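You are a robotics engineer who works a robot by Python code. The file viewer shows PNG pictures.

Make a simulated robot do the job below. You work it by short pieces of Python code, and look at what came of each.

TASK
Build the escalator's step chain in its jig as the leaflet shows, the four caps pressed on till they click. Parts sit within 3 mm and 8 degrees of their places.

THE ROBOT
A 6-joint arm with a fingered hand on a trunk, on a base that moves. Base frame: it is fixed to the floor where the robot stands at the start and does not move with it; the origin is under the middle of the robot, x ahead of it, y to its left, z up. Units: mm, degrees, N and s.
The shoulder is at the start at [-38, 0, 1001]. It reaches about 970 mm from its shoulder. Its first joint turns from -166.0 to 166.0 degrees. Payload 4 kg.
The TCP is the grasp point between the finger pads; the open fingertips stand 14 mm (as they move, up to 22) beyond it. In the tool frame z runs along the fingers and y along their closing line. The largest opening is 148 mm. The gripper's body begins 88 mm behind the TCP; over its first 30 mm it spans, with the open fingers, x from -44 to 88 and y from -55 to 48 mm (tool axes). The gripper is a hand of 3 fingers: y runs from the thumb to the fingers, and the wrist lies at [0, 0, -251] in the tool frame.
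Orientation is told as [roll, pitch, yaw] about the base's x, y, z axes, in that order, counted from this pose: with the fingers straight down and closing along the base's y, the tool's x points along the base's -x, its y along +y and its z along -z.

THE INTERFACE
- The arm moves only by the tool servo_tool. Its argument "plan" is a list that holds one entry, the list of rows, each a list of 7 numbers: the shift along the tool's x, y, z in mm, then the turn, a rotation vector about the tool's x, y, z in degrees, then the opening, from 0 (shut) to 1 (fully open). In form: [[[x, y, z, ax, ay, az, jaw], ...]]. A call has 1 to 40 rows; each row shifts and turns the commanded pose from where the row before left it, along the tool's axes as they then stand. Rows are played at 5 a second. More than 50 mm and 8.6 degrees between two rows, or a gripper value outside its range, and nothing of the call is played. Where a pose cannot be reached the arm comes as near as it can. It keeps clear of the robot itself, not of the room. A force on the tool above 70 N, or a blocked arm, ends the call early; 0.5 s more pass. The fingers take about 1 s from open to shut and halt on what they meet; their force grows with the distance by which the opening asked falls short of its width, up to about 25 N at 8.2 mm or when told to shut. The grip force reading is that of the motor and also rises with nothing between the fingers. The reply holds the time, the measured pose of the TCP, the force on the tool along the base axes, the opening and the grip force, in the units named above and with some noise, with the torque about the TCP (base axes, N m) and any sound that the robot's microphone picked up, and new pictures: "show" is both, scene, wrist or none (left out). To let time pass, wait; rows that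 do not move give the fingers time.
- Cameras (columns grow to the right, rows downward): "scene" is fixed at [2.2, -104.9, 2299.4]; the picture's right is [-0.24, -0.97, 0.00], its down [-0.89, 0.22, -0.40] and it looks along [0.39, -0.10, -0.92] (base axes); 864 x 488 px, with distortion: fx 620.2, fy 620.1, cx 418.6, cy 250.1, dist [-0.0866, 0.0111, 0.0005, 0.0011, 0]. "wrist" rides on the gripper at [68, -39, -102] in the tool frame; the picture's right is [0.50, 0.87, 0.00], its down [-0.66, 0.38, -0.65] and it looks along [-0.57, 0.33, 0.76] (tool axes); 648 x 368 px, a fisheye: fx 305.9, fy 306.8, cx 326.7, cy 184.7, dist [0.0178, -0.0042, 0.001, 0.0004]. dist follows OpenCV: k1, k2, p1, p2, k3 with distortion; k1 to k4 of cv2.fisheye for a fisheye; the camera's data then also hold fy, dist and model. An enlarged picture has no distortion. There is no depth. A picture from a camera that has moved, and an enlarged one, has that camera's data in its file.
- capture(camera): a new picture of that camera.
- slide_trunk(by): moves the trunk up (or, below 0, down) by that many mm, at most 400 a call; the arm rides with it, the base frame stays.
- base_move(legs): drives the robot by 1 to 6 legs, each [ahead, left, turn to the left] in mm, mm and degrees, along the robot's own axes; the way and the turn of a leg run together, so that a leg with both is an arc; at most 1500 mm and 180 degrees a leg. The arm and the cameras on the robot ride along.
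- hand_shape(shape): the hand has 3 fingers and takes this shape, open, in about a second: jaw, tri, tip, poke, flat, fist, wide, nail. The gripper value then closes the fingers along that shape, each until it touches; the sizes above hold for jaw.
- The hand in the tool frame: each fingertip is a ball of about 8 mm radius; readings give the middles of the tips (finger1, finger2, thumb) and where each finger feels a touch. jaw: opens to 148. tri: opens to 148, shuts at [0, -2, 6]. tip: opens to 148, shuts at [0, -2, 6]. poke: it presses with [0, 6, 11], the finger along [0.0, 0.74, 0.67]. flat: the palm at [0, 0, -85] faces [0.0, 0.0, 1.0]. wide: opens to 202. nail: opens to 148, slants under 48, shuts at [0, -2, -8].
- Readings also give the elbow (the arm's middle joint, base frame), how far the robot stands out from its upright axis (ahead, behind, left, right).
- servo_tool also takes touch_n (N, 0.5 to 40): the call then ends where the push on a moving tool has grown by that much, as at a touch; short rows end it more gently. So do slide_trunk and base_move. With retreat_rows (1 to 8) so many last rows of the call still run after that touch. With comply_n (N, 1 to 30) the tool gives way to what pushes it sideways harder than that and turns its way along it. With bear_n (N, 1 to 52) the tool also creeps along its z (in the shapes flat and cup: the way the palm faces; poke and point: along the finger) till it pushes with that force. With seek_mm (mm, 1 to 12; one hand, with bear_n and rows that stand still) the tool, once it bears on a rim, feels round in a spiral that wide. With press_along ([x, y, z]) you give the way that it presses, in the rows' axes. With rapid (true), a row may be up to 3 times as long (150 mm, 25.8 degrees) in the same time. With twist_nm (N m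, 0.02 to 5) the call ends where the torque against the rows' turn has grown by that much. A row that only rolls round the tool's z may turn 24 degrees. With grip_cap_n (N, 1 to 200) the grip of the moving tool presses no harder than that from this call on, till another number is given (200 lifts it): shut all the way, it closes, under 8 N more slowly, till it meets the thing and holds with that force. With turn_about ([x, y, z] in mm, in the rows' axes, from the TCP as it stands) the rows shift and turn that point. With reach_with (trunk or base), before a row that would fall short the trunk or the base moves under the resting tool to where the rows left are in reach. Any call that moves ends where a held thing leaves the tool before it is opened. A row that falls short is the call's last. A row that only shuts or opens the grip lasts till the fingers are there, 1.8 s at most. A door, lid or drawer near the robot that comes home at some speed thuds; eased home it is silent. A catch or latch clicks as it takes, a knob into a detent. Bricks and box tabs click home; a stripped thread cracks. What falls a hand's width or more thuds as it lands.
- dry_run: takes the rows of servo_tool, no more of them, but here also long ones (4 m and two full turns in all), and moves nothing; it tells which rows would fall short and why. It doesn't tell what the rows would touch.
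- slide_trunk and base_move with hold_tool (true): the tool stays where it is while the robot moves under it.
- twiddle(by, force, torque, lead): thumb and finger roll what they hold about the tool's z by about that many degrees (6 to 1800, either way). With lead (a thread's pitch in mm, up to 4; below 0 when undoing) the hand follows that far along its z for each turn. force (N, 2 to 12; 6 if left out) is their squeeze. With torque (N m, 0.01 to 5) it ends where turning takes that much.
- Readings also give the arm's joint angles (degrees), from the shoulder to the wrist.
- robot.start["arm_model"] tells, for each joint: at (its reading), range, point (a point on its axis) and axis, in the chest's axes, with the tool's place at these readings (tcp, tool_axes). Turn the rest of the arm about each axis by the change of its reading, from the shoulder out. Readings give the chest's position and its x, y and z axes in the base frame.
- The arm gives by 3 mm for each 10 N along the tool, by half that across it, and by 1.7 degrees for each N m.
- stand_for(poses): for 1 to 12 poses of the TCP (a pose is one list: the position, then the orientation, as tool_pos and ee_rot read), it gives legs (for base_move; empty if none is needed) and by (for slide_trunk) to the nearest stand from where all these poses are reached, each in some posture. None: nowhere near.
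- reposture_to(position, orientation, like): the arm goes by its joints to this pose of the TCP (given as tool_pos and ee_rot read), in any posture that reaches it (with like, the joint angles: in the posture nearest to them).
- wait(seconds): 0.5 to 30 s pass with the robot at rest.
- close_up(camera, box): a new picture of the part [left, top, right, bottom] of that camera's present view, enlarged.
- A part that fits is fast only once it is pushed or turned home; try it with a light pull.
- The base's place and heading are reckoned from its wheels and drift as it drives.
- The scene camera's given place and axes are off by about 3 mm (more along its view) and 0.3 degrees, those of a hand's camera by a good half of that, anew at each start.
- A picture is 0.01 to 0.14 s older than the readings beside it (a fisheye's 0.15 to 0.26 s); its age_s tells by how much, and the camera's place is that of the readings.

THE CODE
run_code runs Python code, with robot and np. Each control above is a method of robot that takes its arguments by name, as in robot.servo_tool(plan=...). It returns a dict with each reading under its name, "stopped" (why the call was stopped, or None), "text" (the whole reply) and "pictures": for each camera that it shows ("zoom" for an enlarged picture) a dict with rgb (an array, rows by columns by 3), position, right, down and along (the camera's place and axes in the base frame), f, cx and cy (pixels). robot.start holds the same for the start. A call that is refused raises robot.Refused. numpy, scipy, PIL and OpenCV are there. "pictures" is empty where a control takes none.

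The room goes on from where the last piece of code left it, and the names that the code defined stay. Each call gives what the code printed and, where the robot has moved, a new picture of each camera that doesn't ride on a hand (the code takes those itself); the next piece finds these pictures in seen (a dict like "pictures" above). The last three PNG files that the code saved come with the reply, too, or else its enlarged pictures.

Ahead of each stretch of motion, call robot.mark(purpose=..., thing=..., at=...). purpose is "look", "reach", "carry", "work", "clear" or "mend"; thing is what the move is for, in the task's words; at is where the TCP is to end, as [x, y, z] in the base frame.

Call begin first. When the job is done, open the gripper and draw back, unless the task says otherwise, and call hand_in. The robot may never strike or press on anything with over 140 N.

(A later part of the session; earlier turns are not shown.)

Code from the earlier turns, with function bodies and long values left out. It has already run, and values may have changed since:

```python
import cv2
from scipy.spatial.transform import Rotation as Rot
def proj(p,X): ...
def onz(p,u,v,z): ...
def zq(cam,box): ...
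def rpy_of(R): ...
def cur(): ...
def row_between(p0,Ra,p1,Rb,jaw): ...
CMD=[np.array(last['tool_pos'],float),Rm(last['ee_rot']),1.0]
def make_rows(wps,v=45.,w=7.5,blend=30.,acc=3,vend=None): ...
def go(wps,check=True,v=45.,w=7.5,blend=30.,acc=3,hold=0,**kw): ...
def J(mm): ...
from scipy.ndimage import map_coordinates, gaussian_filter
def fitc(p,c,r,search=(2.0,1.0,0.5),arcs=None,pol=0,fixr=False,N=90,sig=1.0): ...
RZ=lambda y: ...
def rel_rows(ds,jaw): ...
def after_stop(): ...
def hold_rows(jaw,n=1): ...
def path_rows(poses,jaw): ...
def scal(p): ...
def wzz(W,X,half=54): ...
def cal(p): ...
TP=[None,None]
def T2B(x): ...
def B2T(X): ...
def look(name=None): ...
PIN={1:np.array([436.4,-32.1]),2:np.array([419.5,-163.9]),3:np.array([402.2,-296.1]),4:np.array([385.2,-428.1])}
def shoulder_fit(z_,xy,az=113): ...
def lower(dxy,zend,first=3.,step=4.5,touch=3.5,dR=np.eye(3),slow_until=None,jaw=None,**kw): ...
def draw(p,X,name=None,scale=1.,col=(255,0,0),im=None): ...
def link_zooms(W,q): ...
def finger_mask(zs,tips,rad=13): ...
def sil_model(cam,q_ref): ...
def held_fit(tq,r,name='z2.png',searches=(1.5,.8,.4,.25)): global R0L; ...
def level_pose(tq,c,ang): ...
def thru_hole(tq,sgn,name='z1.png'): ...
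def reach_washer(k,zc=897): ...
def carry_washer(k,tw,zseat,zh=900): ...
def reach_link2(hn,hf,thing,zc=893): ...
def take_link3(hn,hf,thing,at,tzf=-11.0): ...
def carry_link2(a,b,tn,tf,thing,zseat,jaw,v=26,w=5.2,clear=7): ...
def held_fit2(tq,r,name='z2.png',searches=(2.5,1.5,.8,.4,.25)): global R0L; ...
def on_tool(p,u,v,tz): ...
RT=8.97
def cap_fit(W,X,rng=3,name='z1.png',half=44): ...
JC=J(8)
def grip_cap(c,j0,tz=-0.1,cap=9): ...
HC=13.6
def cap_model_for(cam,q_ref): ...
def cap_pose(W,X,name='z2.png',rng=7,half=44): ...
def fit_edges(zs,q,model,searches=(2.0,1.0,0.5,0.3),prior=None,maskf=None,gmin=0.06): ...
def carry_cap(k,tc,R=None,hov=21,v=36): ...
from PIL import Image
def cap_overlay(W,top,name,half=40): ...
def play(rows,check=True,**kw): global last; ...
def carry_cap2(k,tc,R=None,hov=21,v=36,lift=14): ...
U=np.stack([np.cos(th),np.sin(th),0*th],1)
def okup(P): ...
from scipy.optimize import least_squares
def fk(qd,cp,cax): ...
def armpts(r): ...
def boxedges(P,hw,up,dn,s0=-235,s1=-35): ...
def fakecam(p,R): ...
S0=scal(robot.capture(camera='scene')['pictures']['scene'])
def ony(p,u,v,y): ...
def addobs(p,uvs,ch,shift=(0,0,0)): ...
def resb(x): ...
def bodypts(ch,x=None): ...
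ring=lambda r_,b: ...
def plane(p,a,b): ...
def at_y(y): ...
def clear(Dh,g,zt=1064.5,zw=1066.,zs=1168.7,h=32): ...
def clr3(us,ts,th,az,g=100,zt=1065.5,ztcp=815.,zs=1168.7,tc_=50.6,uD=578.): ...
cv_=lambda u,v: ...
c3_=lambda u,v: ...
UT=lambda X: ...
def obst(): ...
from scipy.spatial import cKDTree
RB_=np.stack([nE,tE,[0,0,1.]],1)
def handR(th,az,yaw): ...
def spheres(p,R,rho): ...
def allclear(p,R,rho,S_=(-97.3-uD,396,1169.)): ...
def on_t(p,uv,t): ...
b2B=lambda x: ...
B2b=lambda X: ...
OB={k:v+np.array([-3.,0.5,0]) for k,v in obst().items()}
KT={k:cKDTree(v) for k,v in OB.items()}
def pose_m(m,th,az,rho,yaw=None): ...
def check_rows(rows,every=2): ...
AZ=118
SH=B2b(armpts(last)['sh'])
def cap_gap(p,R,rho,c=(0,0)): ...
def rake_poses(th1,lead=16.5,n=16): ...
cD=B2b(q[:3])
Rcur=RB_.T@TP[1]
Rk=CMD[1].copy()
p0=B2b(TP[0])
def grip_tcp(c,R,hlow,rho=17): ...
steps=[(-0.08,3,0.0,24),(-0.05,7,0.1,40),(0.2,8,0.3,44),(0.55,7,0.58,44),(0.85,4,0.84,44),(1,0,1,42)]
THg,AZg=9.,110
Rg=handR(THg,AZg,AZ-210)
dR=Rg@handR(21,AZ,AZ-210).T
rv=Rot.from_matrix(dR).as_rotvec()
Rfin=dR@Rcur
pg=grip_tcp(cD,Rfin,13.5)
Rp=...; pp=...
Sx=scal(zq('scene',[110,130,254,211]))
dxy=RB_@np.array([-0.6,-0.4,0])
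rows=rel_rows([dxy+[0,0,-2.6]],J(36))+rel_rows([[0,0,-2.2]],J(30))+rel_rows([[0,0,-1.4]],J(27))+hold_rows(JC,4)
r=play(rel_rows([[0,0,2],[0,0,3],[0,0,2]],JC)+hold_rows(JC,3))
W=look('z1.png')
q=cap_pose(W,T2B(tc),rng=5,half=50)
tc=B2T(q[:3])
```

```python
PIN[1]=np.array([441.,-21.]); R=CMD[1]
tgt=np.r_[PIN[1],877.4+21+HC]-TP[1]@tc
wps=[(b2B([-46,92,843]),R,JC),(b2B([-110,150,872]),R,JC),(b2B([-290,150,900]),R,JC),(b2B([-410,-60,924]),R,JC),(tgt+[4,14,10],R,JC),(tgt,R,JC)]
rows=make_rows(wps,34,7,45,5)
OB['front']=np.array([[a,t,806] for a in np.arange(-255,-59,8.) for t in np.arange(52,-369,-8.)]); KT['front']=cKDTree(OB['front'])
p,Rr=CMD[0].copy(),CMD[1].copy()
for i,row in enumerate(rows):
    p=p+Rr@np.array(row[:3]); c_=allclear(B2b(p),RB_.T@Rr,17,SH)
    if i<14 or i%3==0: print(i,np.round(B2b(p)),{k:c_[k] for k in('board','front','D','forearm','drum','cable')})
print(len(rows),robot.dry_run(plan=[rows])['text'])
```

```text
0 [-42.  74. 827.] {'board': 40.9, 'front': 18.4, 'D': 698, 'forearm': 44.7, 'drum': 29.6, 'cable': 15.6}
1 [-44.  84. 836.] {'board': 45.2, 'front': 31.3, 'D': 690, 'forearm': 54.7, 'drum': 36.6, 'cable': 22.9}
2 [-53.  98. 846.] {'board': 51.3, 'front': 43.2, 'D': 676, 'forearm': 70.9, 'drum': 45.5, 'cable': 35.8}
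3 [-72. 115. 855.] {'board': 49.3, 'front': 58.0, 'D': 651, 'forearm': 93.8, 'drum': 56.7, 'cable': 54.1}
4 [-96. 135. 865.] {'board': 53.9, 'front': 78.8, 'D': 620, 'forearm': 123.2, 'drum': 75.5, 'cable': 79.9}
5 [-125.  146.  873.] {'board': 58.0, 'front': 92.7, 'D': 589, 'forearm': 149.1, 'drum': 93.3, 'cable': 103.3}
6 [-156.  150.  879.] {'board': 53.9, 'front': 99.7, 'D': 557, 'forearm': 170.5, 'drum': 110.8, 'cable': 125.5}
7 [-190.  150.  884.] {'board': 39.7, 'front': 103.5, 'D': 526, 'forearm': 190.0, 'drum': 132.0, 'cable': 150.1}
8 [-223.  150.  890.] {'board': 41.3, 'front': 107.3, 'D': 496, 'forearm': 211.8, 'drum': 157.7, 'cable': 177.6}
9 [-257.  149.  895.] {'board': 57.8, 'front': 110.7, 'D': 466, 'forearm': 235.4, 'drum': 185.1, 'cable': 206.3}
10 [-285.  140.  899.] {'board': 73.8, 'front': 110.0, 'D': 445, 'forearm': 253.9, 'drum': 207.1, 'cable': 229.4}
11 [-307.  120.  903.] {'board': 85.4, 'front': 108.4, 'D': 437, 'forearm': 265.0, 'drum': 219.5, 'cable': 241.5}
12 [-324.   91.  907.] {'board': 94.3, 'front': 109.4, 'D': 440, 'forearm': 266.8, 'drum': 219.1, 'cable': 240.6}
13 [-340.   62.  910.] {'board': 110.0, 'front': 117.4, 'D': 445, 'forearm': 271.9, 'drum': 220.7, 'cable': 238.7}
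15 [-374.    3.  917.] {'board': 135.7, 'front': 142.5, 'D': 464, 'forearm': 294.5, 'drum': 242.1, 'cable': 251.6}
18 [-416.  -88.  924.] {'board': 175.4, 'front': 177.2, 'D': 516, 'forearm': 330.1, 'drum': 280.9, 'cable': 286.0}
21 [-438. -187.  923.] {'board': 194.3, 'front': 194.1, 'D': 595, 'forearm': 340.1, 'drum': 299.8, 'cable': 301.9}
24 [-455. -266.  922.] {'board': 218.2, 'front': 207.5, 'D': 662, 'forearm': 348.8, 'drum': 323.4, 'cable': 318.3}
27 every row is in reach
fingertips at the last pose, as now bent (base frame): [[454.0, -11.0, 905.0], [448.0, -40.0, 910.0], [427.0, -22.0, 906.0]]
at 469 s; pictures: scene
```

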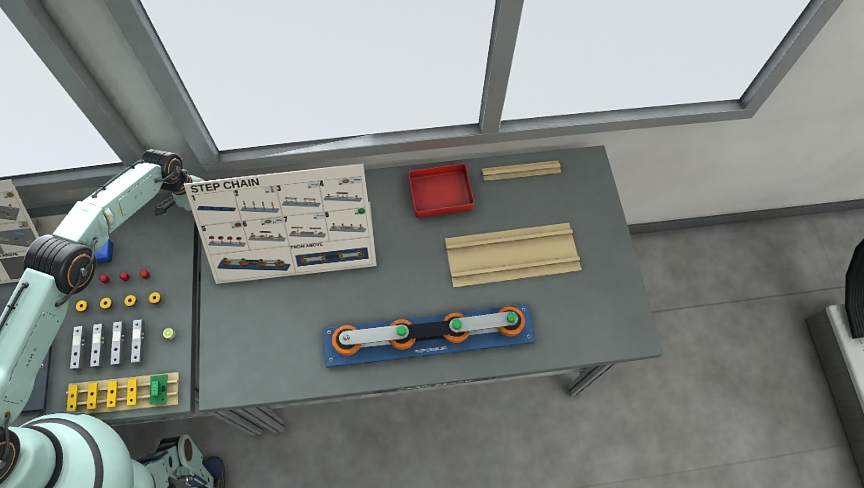

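```python
r=play(rows+hold_rows(JC,3)); print(r['fingertips'],r.get('touch'),r.get('mean force'))
W=look('z1.png')
q=cap_pose(W,T2B(tc),rng=5,half=44); print('moved in hand',B2T(q[:3])-tc); tc=B2T(q[:3])
print(proj(W,np.r_[PIN[1],868.57]))
```

```text
t 474.8 stop=None pos [441.4, -24.1, 913.6] rot [3.2, -8.0, -98.6] err [ 0.85 -3.43  1.11] [0.37 0.14 0.6 ] F [0.7, -0.6, 0.1] gap 19.4 grip 5.5 
[[14.1, 6.8, 5.4], [-13.8, 7.1, 4.9], [0.2, -16.6, 5.9]] [[10.2, 4.7, 7.5], [-9.4, 4.3, 8.5], [0.8, -10.2, 7.0]] [-0.04, 0.02, 0.23]
tool [441.99 -23.85 912.79] [  3.22  -8.01 -98.69] cmd off [ 1.43 -3.19  0.3 ] [0.35 0.12 0.51]
n 77 med 0.071
cap top [442.02 -23.16 909.84] [ 1.09 -0.23  2.82] tilt [ 2.48 -0.78]
moved in hand [ 1.27 -0.7   2.25]
[331.98 100.58]
at 475 s; pictures: scene, z1.png, z2.png
```

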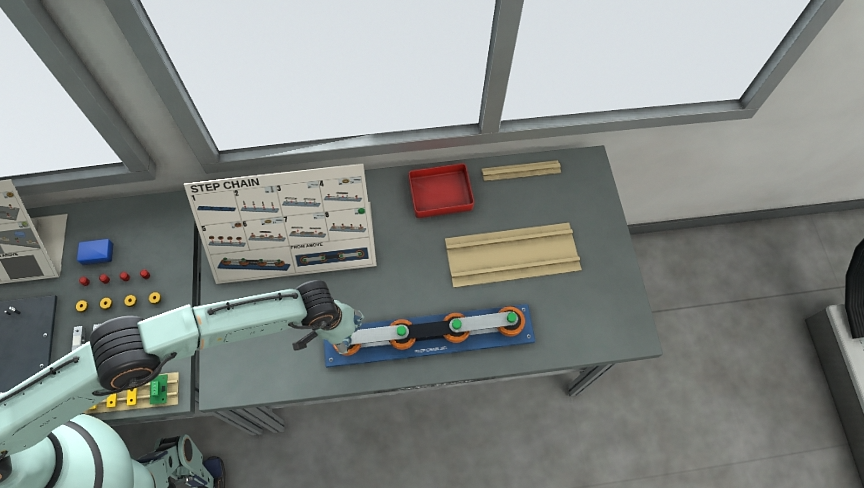

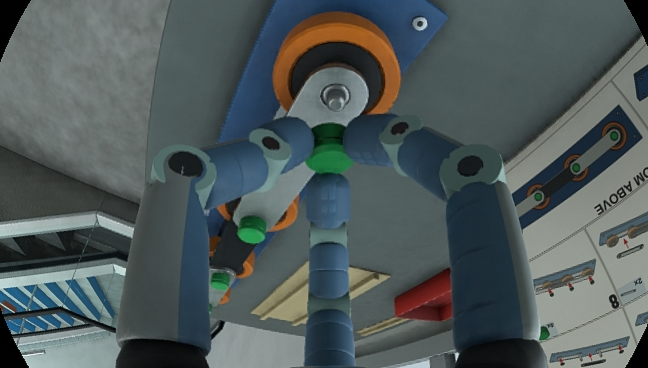

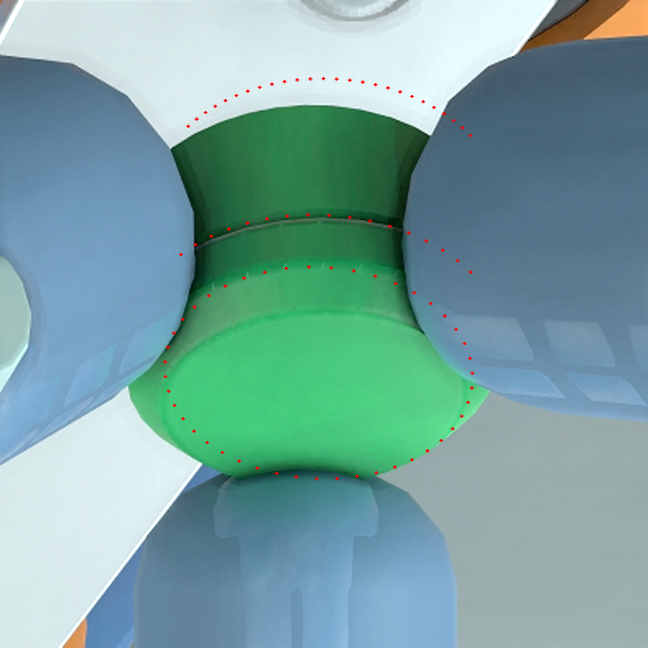

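```python
zc=wzz(W,T2B([0,0,1.5])-[0,0,4],44)
def cap_fit_tilt(zc,guesses,name='z2.png'):
    best=None
    g=gaussian_filter(zc['rgb'].astype(float)[...,1],1.5); gm=np.hypot(*np.gradient(g))
    for c_,tl in guesses:
        q_=np.r_[c_,tl,0]; m=cap_model_for(zc['position'],q_)
        import io,contextlib
        with contextlib.redirect_stdout(io.StringIO()):
            q_=fit_edges([zc],q_,m,searches=(.7,.5,.35,.25),prior=lambda q:np.array([q[5],q[3]*0.001,q[4]*0.001]))
        sc_=np.minimum(map_coordinates(gm,proj(zc,m(q_)[0]).T[::-1],order=1),1.5).mean()
        if best is None or sc_>best[0]: best=(sc_,q_,m)
    draw(zc,best[2](best[1])[0],name); print('score',best[0],'top',best[1][:3],B2T(best[1][:3]),'tilt',best[1][3:5]); return best[1]
o=np.array(zc['position']); Image.fromarray(zc['rgb']).save('z3.png')
away=T2B([0,0,0])-o; away[2]=0; away/=np.linalg.norm(away); axv=np.cross([0,0,1],away)[:2]
G=[]
for tl in (9,12,15,18):
    for s_ in (0,1,2):
        for dz_ in (0.5,1.5,2.5):
            G.append((T2B([0,0,dz_])+away*s_,axv*tl))
qT=cap_fit_tilt(zc,G); print('axis',axv)
```

```text
score 1.2141253476807534 top [442.7  -25.83 909.41] [-1.36  0.8   3.66] tilt [8.13 6.38]
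axis [0.93 0.36]
at 475 s; pictures: z3.png, z2.png
```

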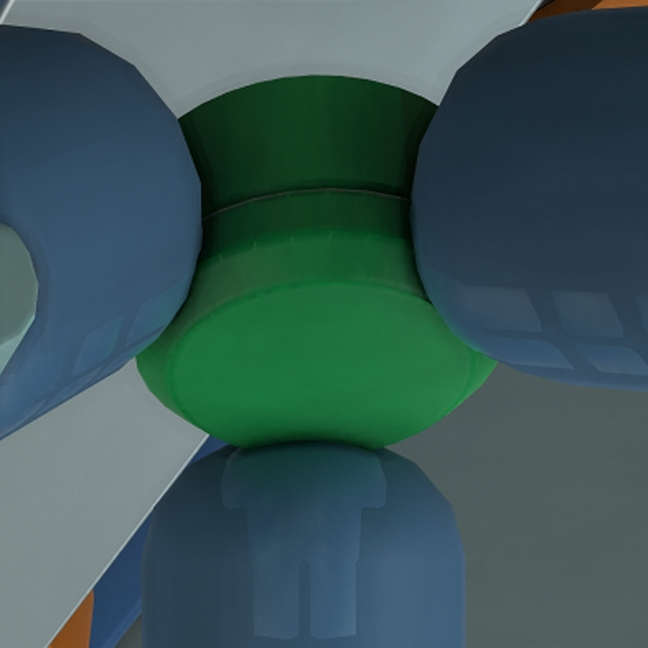

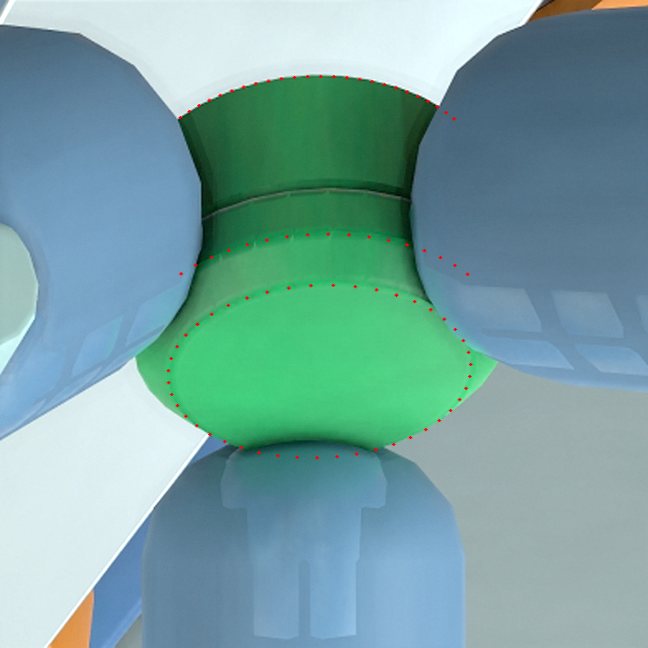

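```python
def cap_model2(cam,q_ref):
    az=np.degrees(np.arctan2(*(cam-q_ref[:3])[1::-1])); P=[];N=[]
    for r_,z_,angs in ((RT,0,np.r_[np.arange(-40,41,5),np.arange(-140,-70,5),np.arange(85,140,5)]),(11,-2,np.r_[np.arange(-25,26,4),np.arange(-140,-104,3),np.arange(112,135,3)]),(11,-HC,np.arange(-44,40,3))):
        for a in np.radians(az+angs):
            P.append([r_*np.cos(a),r_*np.sin(a),z_]); N.append([np.cos(a),np.sin(a),0])
    P=np.array(P);N=np.array(N)
    def m(q):
        R=Rot.from_rotvec([q[3],q[4],0],degrees=True).as_matrix(); return P@R.T+q[:3],N@R.T,R
    return m
vd=(qT[:3]-o)/np.linalg.norm(qT[:3]-o)
for s_ in (0,-1.5,-3):
    q_=qT.copy(); q_[:3]+=vd*s_; m=cap_model2(o,q_)
    q_=fit_edges([zc],q_,m,searches=(.4,.3,.25,.2),prior=lambda q:np.array([q[5],q[3]*0.001,q[4]*0.001]))
    print(s_,q_,B2T(q_[:3]))
qT2=q_
im=cv2.resize(np.clip((zc['rgb']/255.)**0.6*255,0,255).astype(np.uint8),None,fx=2,fy=2,interpolation=cv2.INTER_CUBIC)
im=draw(zc,m(q_)[0],None,2.,(255,0,0),im); Image.fromarray(im[100:1000,200:1100]).save('z2.png')
g=onz(W,335,97,868.57); print(g)
z_=wzz(W,g+[0,0,2],40)
f_=shoulder_fit(z_,g[:2],az=110); print({k:v for k,v in f_.items() if k in('c','r','score')})
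draw(z_,np.r_[f_['c']+U*6.77, f_['c']+[0,0,8.83]+U*3.2],'z3.png')
```

```text
n 103 med 0.023
0 [442.78 -25.77 909.44   8.14   7.24   0.  ] [-1.29  0.87  3.62]
n 103 med 0.02
-1.5 [442.77 -25.79 909.42   8.09   7.13   0.  ] [-1.31  0.86  3.64]
n 106 med 0.033
-3 [442.76 -25.96 909.13   6.99   6.08   0.  ] [-1.44  0.86  3.95]
[441.6  -18.36 868.57]
{'c': array([441.63, -17.37, 868.57]), 'r': 6.77, 'score': np.float64(75.98556265414592)}
at 475 s; pictures: z2.png, z3.png
```

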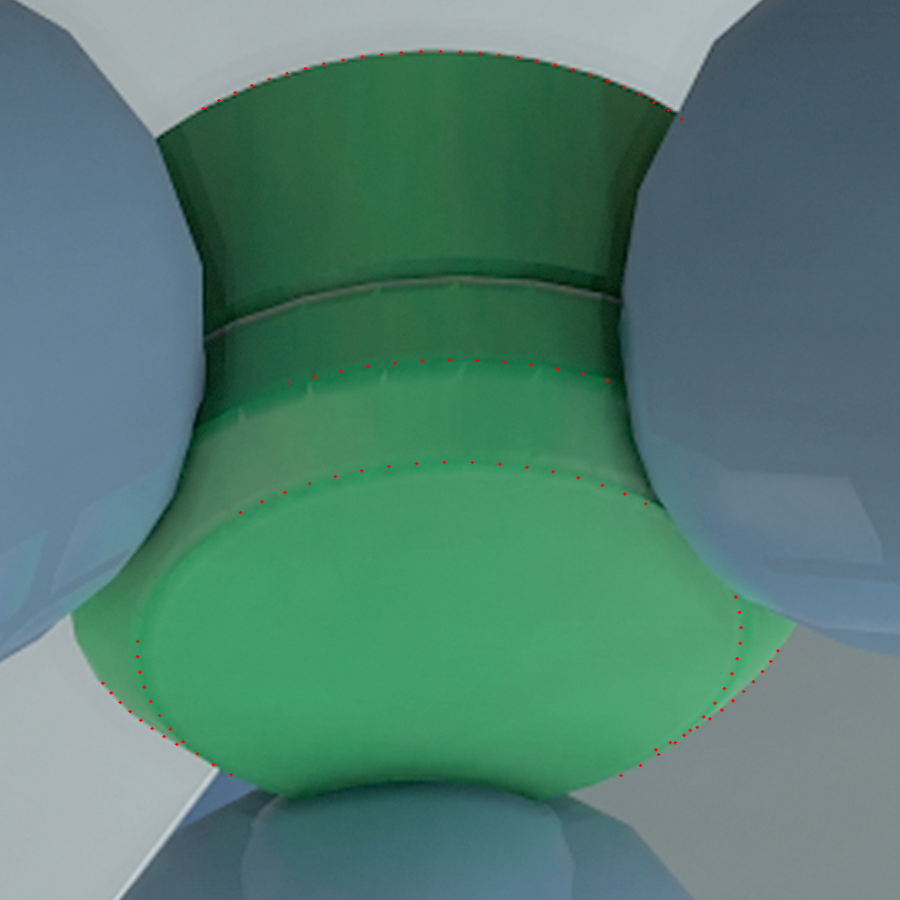

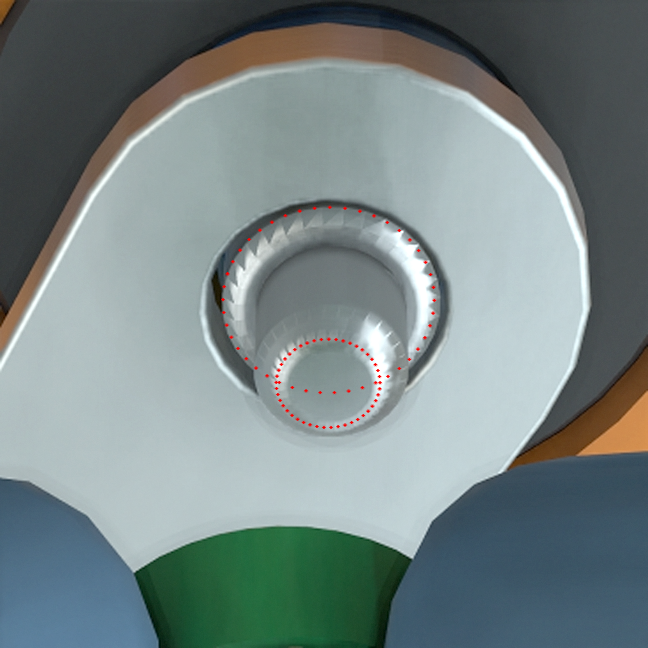

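```python
qT2=np.array([442.78,-25.78,909.43,8.1,7.2,0])
Rt=Rot.from_rotvec([qT2[3],qT2[4],0],degrees=True); bot=qT2[:3]+Rt.apply([0,0,-HC]); pin1=f_['c'][:2]+[0.1,0]
goal=np.r_[pin1,877.4+3.5]; rvv=-Rt.as_rotvec(); p0=TP[0].copy(); R0=CMD[1].copy()
poses=[]
for s,sz in ((0.2,0.12),(0.55,0.4),(0.87,0.75),(1,1)):
    Rn=Rot.from_rotvec(rvv*s); b_=bot+(goal-bot)*[s,s,sz]
    poses.append((b_+Rn.apply(p0-bot),Rn.as_matrix()@R0))
bt=B2T(bot); Rcap_t=TP[1].T@Rt.as_matrix()
robot.mark(purpose="carry", thing="fourth green cap upright over pin 1", at=[float(x) for x in poses[-1][0]])
r=play(path_rows(poses,JC)+hold_rows(JC,2),check=False); print(r['fingertips'],r.get('touch'))
W=look('z1.png')
print('bottom predicted',T2B(bt),'goal',goal)
zc=wzz(W,T2B(bt)+[0,0,8],44); o=np.array(zc['position'])
q_=np.r_[T2B(bt)+TP[1]@Rcap_t@[0,0,HC],0,0,0]; m=cap_model2(o,q_)
q_=fit_edges([zc],q_,m,searches=(.8,.6,.4,.3,.2),prior=lambda q:np.array([q[5],q[3]*0.001,q[4]*0.001])); print(q_,B2T(q_[:3]))
draw(zc,m(q_)[0],'z2.png')
```

```text
t 476.1 stop=None pos [439.3, -14.5, 896.8] rot [11.7, -14.7, -100.5] err [-1.24  0.49 -0.63] [  7.71 -22.27 -96.01] F [-0.3, 0.2, 0.7] gap 18.4 grip 5.0 
[[14.1, 6.8, 5.4], [-13.7, 7.4, 5.8], [0.6, -15.8, 5.2]] [[9.0, 5.2, 6.5], [-8.4, 3.7, 8.9], [-0.1, -9.2, 6.7]]
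tool [439.13 -14.86 897.23] [-7.63 -6.91  0.99] cmd off [-1.41  0.14 -0.2 ] [0.51 0.28 0.54]
bottom predicted [440.3  -17.16 880.69] goal [441.73 -17.37 880.9 ]
n 104 med 0.033
[440.65 -18.21 893.6    1.77   0.08   0.  ] [-2.01  1.18  4.61]
at 476 s; pictures: scene, z1.png, z2.png
```

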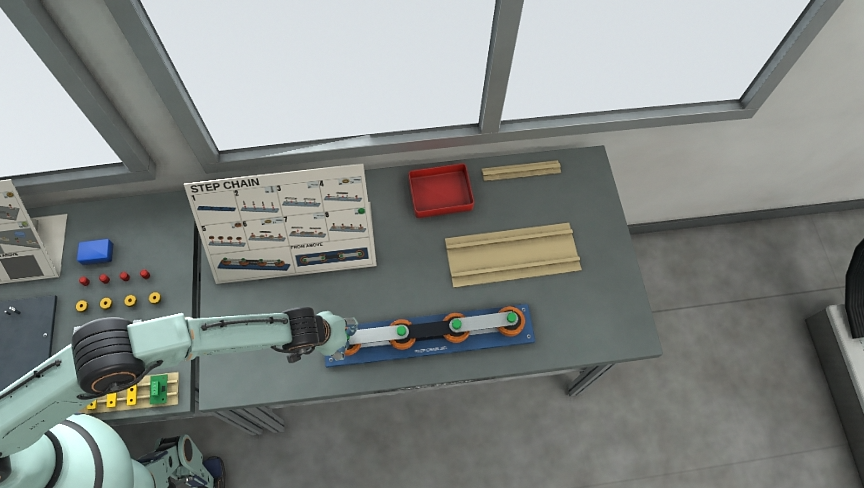

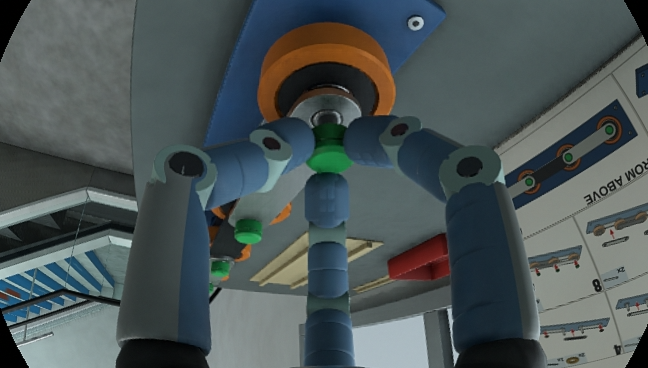

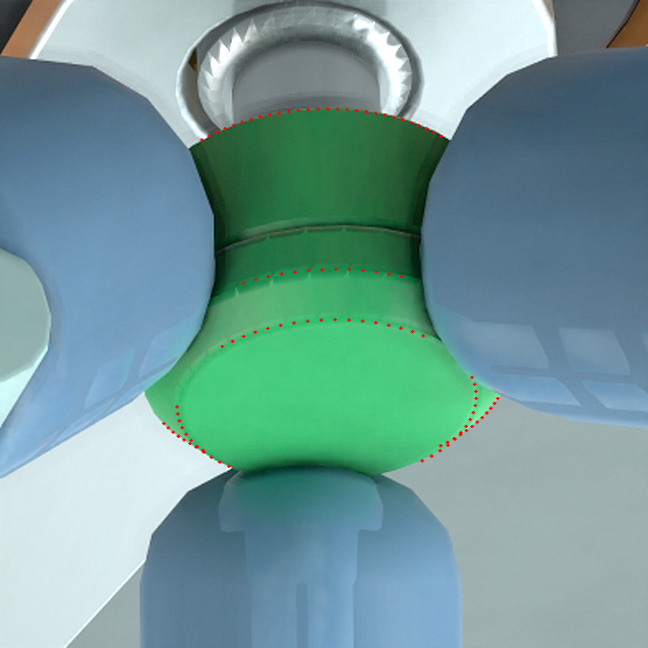

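```python
R0=np.diag([-1.,1.,-1.]); print(rpy_of(TP[1]), Rot.from_matrix(cur()[1]@CMD[1].T).as_rotvec(degrees=True))
qU=q_.copy(); botU=qU[:3]+Rot.from_rotvec([qU[3],qU[4],0],degrees=True).apply([0,0,-HC]); print('bottom',botU)
z_=wzz(W,np.r_[pin1,870],40)
best=None
for dx in (-1,0,1):
  for dy in (-1,0,1):
    f2_=fitc(z_,[pin1[0]+dx,pin1[1]+dy,868.57],6.77,search=(1.0,.6,.4),arcs=[(110-95,110+95)],pol=-1,fixr=True,sig=2); print(f2_['c'],end=' ')
f_=shoulder_fit(z_,pin1,az=110); print({k:v for k,v in f_.items() if k in('c','r','score')})
draw(z_,np.r_[f_['c']+U*6.77, f_['c']+U*4.75],'z3.png')
```

```text
[  11.7   -14.61 -100.36] [0.43 0.3  0.4 ]
bottom [440.63 -17.79 880.01]
[439.9  -17.55 868.57] [440.24 -17.25 868.57] [440.23 -17.25 868.57] [440.47 -17.45 868.57] [440.27 -17.26 868.57] [440.32 -17.28 868.57] [442.63 -19.55 868.57] [442.92 -18.11 868.57] [442.27 -16.02 868.57] {'c': array([439.92, -17.39, 868.57]), 'r': 6.77, 'score': np.float64(83.34538282612955)}
at 476 s; pictures: z3.png
```

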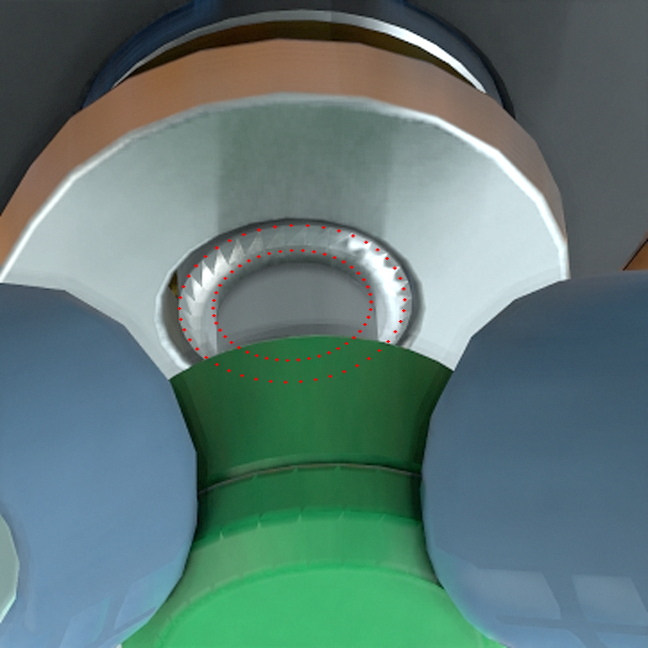

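```python
zhome=TP[0][2]-(qU[2]-883.4)
robot.mark(purpose="work", thing="fourth green cap on pin 1, press till it clicks", at=[float(TP[0][0]-0.4),float(TP[0][1]+0.5),float(zhome)])
r=lower([-0.4,0.5],zhome-5,first=2,step=2.5,slow_until=0,jaw=JC,touch=6)
W=look('z1.png')
zc=wzz(W,np.r_[440.25,-17.25,877],44); o=np.array(zc['position'])
q_=np.r_[T2B(B2T(T2B([-2.01,1.18,4.61]))),0,0,0]; m=cap_model2(o,q_)
q_=fit_edges([zc],q_,m,searches=(1.0,.8,.6,.4,.3,.2),prior=lambda q:np.array([q[5],q[3]*0.001,q[4]*0.001])); print(q_,B2T(q_[:3]))
draw(zc,m(q_)[0],'z2.png')
```

```text
t 477.7 stop=stopped in row 6: the force on the tool changed by as much as was asked; the commanded pose now lies on the row's line, as far along as the tool got pos [440.3, -13.7, 890.0] rot [11.9, -14.9, -100.3] err [1.57 0.66 7.97] [0.19 0.14 0.65] F [0.2, -0.1, 2.9] gap 18.3 grip 5.0 
[[13.2, 6.3, 4.1], [-12.3, 6.3, 4.9], [-0.4, -15.1, 5.2]] [[7.5, 4.4, 5.9], [-10.8, 5.5, 13.2], [-0.9, -9.2, 7.1]]
tool [440.07 -14.58 888.82] [  11.74  -14.9  -100.34] cmd off [ 1.34 -0.23 -1.18] [0.22 0.29 0.57]
n 104 med 0.039
[441.37 -18.25 884.73   0.83  -1.63   0.  ] [-2.21  0.92  5.11]
at 478 s; pictures: scene, z1.png, z2.png
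```

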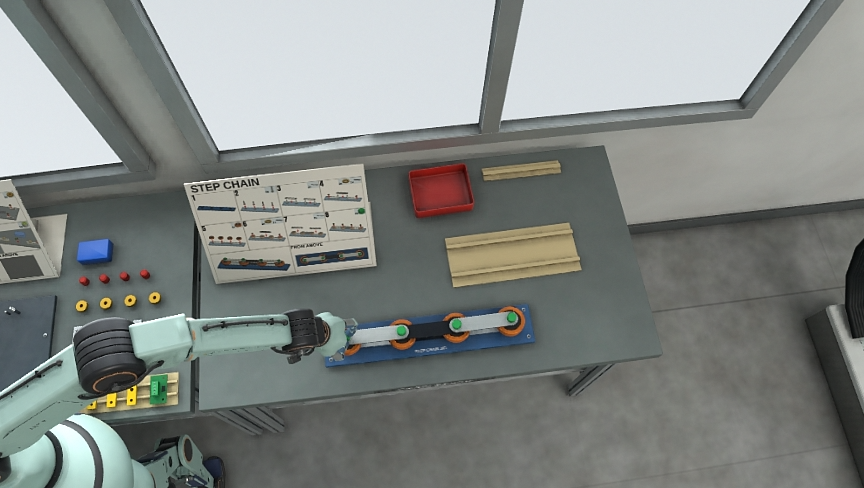

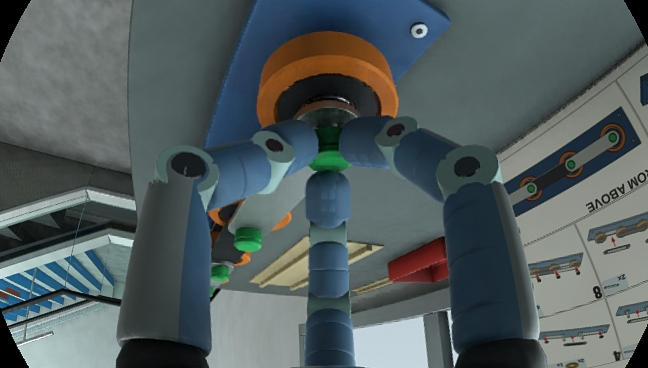

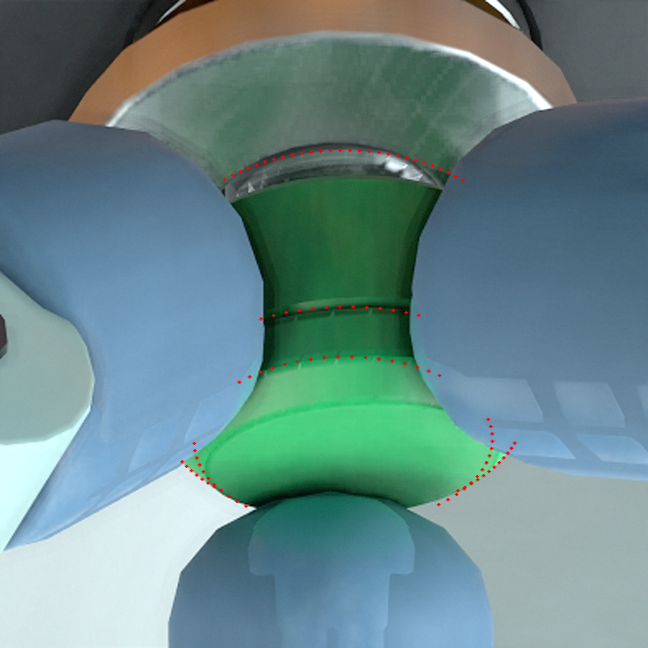

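```python
def cap_model3(cam,q_ref):
    az=np.degrees(np.arctan2(*(cam-q_ref[:3])[1::-1])); P=[];N=[]
    for r_,z_,angs in ((RT,0,np.r_[np.arange(-70,31,5),np.arange(-130,-70,5),np.arange(100,130,5)]),(11,-2,np.r_[np.arange(-18,17,3),np.arange(-130,-118,3),np.arange(120,130,3)]),(11,-HC,np.arange(-28,29,2))):
        for a in np.radians(az+angs):
            P.append([r_*np.cos(a),r_*np.sin(a),z_]); N.append([np.cos(a),np.sin(a),0])
    P=np.array(P);N=np.array(N)
    def m(q):
        R=Rot.from_rotvec([q[3],q[4],0],degrees=True).as_matrix(); return P@R.T+q[:3],N@R.T,R
    return m
# hand-picked points: near rims and side extremes
picks=[((RT,0),[(352,402),(300,407),(250,424),(410,403),(207,463),(225,490),(482,470),(465,491)]),((11,-2),[(352,357),(300,362),(400,359),(190,470),(215,490),(500,458),(470,490)]),((11,-HC),[(340,177),(280,185),(400,181),(240,199),(435,189)])]
th_=np.radians(np.arange(0,360,1.))
def resp(x):
    Rr=Rot.from_rotvec([x[3],x[4],0],degrees=True).as_matrix(); out=[]
    for (r_,z_),uvs in picks:
        uv=proj(zc,np.c_[r_*np.cos(th_),r_*np.sin(th_),0*th_+z_]@Rr.T+x[:3])
        for p_ in uvs: out.append(np.min(np.linalg.norm(uv-p_,axis=1)))
    return np.array(out)
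s=least_squares(resp,[441.5,-21,885,12,4],diff_step=1e-4,x_scale=[1,1,1,4,4],method='trf',loss='soft_l1'); x=s.x; print(x,np.round(s.fun,1))
Rr=Rot.from_rotvec([x[3],x[4],0],degrees=True); print('bottom',x[:3]+Rr.apply([0,0,-HC]))
pts=np.concatenate([np.c_[r_*np.cos(th_[::6]),r_*np.sin(th_[::6]),0*th_[::6]+z_]@Rr.as_matrix().T+x[:3] for (r_,z_),_ in picks])
im=draw(zc,pts,None); draw(zc,np.r_[[441.3,-17.4,868.57]+U*6.77,[441.3,-17.4,868.57]+U*7.7],'z2.png',col=(255,255,0),im=im)
print([np.round(T2B(f),1) for f in r['fingertips']],[np.round(T2B(f),1) for f in r['touch']])
```

```text
[442.86 -20.47 884.37   9.4    4.58] [ 1.3  1.9  0.5  1.5  1.   5.9  7.2  0.7  1.7  1.4  3.6  0.8  4.8  2.1 12.1  0.6  0.9  1.2  1.2  2.2]
bottom [441.77 -18.25 870.99]
[array([449.1,  -4. , 882.8]), array([444.8, -28.5, 888.6]), array([426.1, -14.6, 881. ])] [array([446.6,  -9.7, 882.2]), array([445.6, -29.3, 880.2]), array([432.1, -16.3, 880.5])]
at 478 s; pictures: z2.png
```

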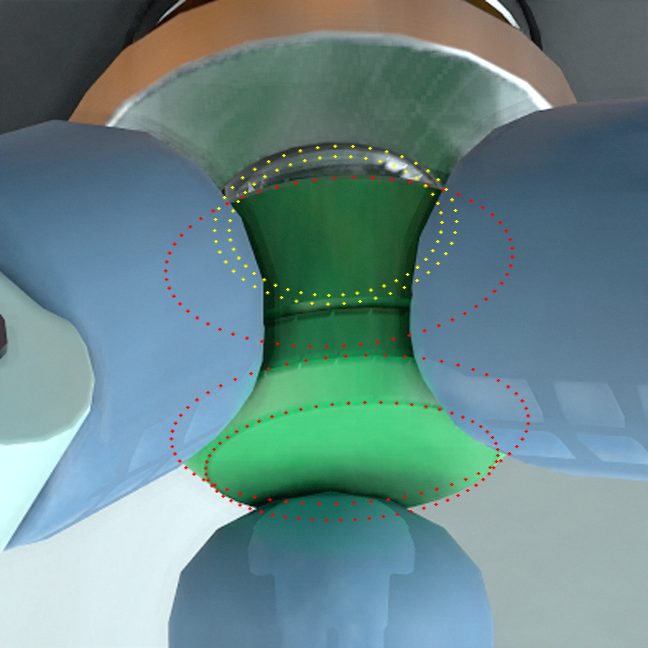

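```python
capc=np.array([441.3,-17.4,885.5])
h=-TP[1][:,2]; ax=np.cross(h,[0,0,1.]); ang=np.degrees(np.arcsin(np.linalg.norm(ax))); ax/=np.linalg.norm(ax); print(ang)
rvv=ax*np.radians(ang-7); Rk=CMD[1].copy(); p0=CMD[0].copy()
Rf=Rot.from_rotvec(rvv).as_matrix()@TP[1]
pf=capc+[0,0,8+9]-Rf@np.array([1.0,-0.6,6.])
rows=[]; pp,Rp=p0,Rk
for sxy,sz,sr,jw in ((0,0.07,0,40),(0.1,0.3,0.15,46),(0.45,0.62,0.45,46),(0.8,0.88,0.78,42),(1,1,1,20),(1,1,1,0),(1,1,1,0),(1,1,1,0)):
    Pn=p0+(pf-p0)*[sxy,sxy,sz]; Rn=Rot.from_rotvec(rvv*sr).as_matrix()@Rk
    rows.append(row_between(pp,Rp,Pn,Rn,J(jw))); pp,Rp=Pn,Rn
robot.mark(purpose="mend", thing="fourth green cap, cocked on pin 1: let go and come over its top", at=[float(x) for x in pf])
r=play(rows,grip_cap_n=15); print(r['fingertips'],r.get('touch'))
W=look('z1.png')
zc=wzz(W,capc-[0,0,8],44); Image.fromarray(zc['rgb']).save('z3.png')
q_=np.r_[capc,0,0,0]; draw(zc,cap_model_for(zc['position'],q_)(q_)[0],'z2.png')
print([np.round(T2B(f),1) for f in r['fingertips']])
```

```text
18.888459601788192
t 480.7 stop=None pos [441.8, -17.1, 909.0] rot [4.5, -5.5, -99.1] err [0.41 0.73 0.4 ] [ 0.3  -0.05  0.52] F [-0.2, -0.2, -0.5] gap 0.2 grip 15.6 
[[6.3, 4.3, 5.8], [-5.0, 4.6, 7.0], [0.2, -4.5, 6.1]] None
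tool [440.72 -17.43 908.56] [  4.49  -5.52 -99.14] cmd off [-0.66  0.4  -0.04] [ 0.28 -0.04  0.48]
[array([446.3, -12.5, 902.5]), array([444.9, -23.8, 902.5]), array([436.7, -17.2, 902.1])]
at 481 s; pictures: scene, z1.png, z3.png, z2.png
```

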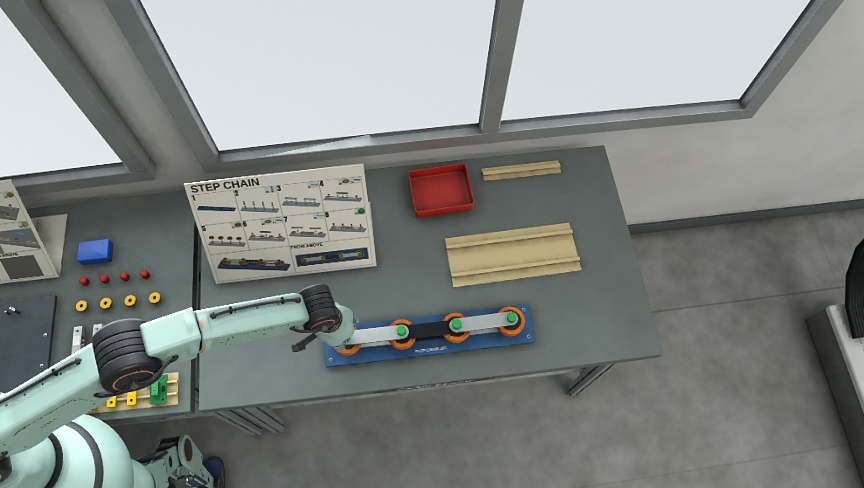

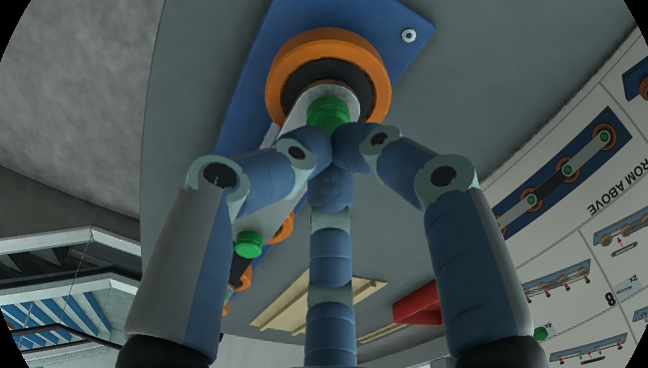

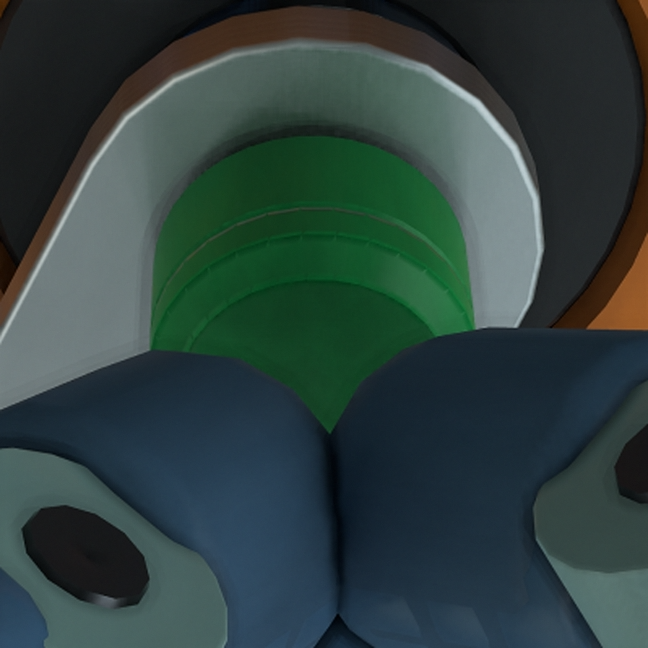

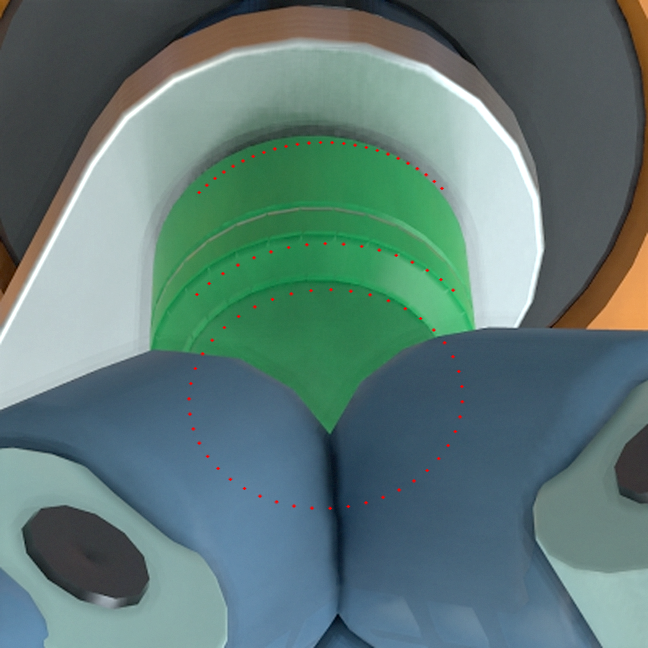

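```python
robot.mark(purpose="work", thing="fourth green cap on pin 1, press till it clicks", at=[438.8,-17.,896.])
rows=rel_rows([[-1.8,0.4,-3],[0,0,-3.5],[0,0,-2.5]]+[[0,0,-2]]*6,0.)
r=play(rows,touch_n=12,grip_cap_n=20); print(r['fingertips'],r.get('touch'),r.get('heard'))
if r['stopped']: after_stop()
W=look('z1.png')
zc=wzz(W,capc-[0,0,8],44)
q_=np.r_[440.6,-17.4,883.5,0,0,0]; draw(zc,cap_model_for(zc['position'],q_)(q_)[0],'z2.png')
```

```text
t 482.9 stop=stopped in row 8: the force on the tool changed by as much as was asked; the commanded pose now lies on the row's line, as far along as the tool got pos [438.6, -16.7, 896.9] rot [4.5, -5.5, -99.1] err [-0.32  0.33  9.34] [ 0.3  -0.05  0.52] F [-0.2, -0.7, 2.4] gap 0.2 grip 20.2 HEARD snap
[[6.3, 4.3, 5.8], [-4.9, 5.2, 7.2], [-0.1, -3.9, 5.5]] None snap
tool [439.57 -17.05 896.55] [  4.57  -5.54 -99.07] cmd off [ 0.65 -0.02 -0.35] [ 0.24 -0.12  0.55]
at 483 s; pictures: scene, z1.png, z2.png
```

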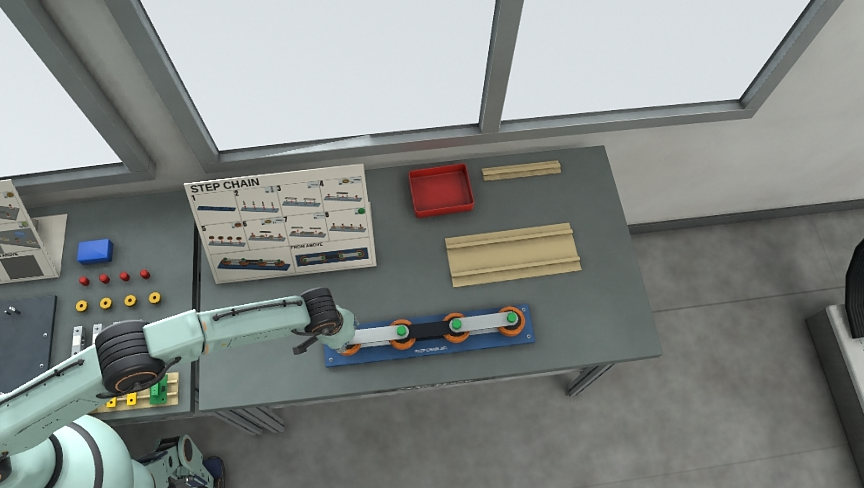

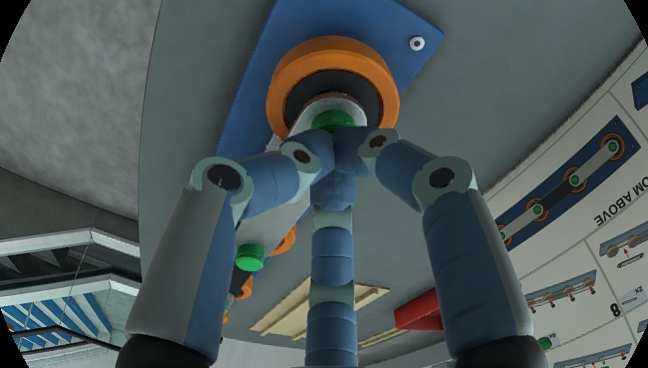

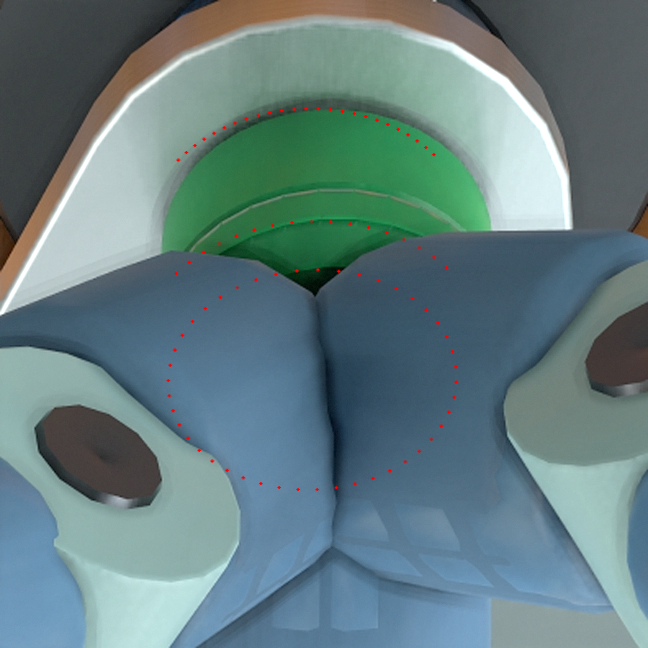

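```python
robot.mark(purpose="clear", thing="step chain", at=[470.,190.,1000.])
p0=CMD[0].copy()
r=go([(p0+[0,2,34],CMD[1],0.),(np.array([470,190,1000.]),RZ(-112),1.)],v=32,w=6,blend=20,acc=3,hold=2,grip_cap_n=200)
W=look('z1.png')
Sx=scal(zq('scene',[315,270,545,400])); Image.fromarray(Sx['rgb']).save('z2.png')
Sy=scal(zq('scene',[200,235,385,290])); Image.fromarray(Sy['rgb']).save('z3.png')
```

```text
t 485.7 stop=None pos [468.7, 188.5, 1001.0] rot [0.0, -0.1, -111.5] err [-1.3  -1.5   0.99] [-0.09  0.04  0.5 ] F [-0.1, -0.9, -0.5] gap 147.1 grip 0.1 
tool [ 468.25  188.25 1000.88] [  -0.09   -0.03 -111.42] cmd off [-1.74 -1.75  0.87] [0.   0.09 0.58]
at 486 s; pictures: scene, z1.png, z2.png, z3.png
```

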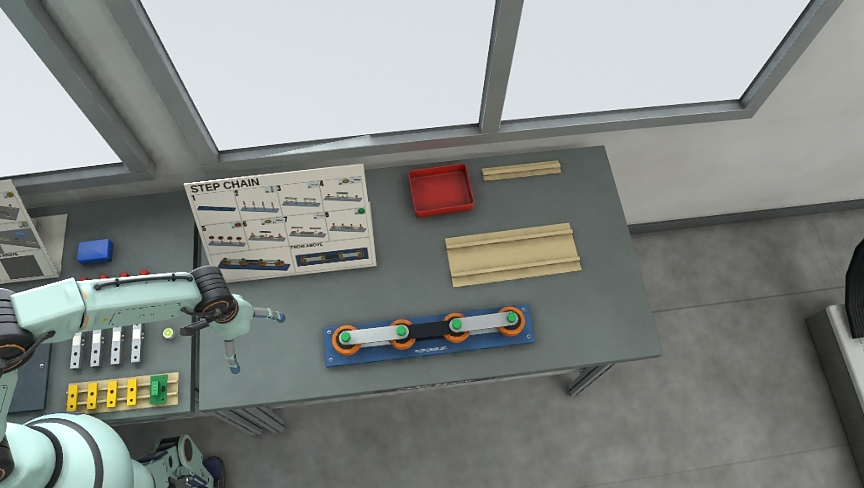

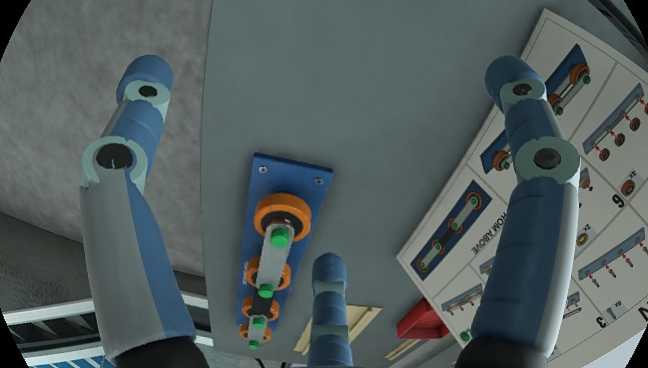

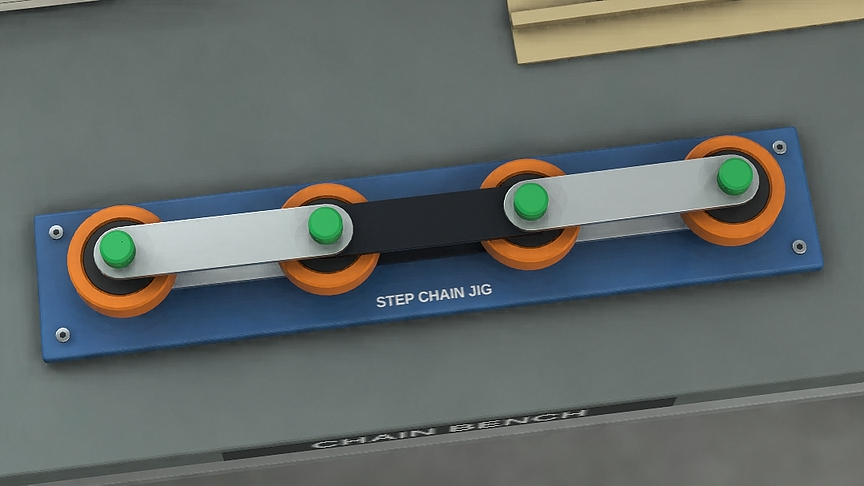

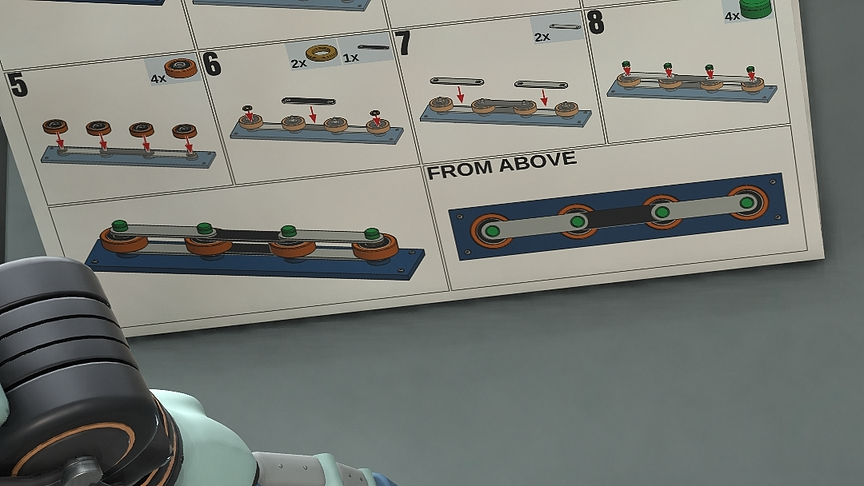

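```python
Cs=[]
for uv in ((116,246),(325,223),(531,199),(736,174)):
    g=onz(Sx,*uv,883.5); z_=scal(zq('scene',list(np.r_[proj(S0,g)-[16,9],proj(S0,g)+[16,9]])))
    rgb=z_['rgb'].astype(float); m=(rgb[...,1]>1.5*rgb[...,0])&(rgb[...,1]>1.25*rgb[...,2]); v,u=np.nonzero(m); Cs.append(onz(z_,u.mean(),v.mean(),877))
Cs=np.array(Cs); print(Cs,'spacing',np.linalg.norm(np.diff(Cs,axis=0),axis=1)); d=Cs[-1]-Cs[0]; d/=np.linalg.norm(d); print('off line',np.cross(Cs-Cs[0],d)[:,2])
Zk=cal(zq('wrist',[200,190,340,368])); Image.fromarray(np.clip((Zk['rgb']/255.)**0.75*255,0,255).astype(np.uint8)).save('z1.png')
a=robot.start['pictures']['scene']['rgb']; b=robot.capture(camera='scene')['pictures']['scene']['rgb']
Image.fromarray(np.r_[a[130:450,:700],b[130:450,:700]]).resize((1225,1120),Image.BICUBIC).save('z2.png')
```

```text
[[ 434.67  -32.61  877.  ]
 [ 417.42 -164.7   877.  ]
 [ 400.73 -296.29  877.  ]
 [ 384.73 -428.37  877.  ]] spacing [133.21 132.64 133.05]
off line [0.   0.58 0.67 0.  ]
at 486 s; pictures: z1.png, z2.png
```

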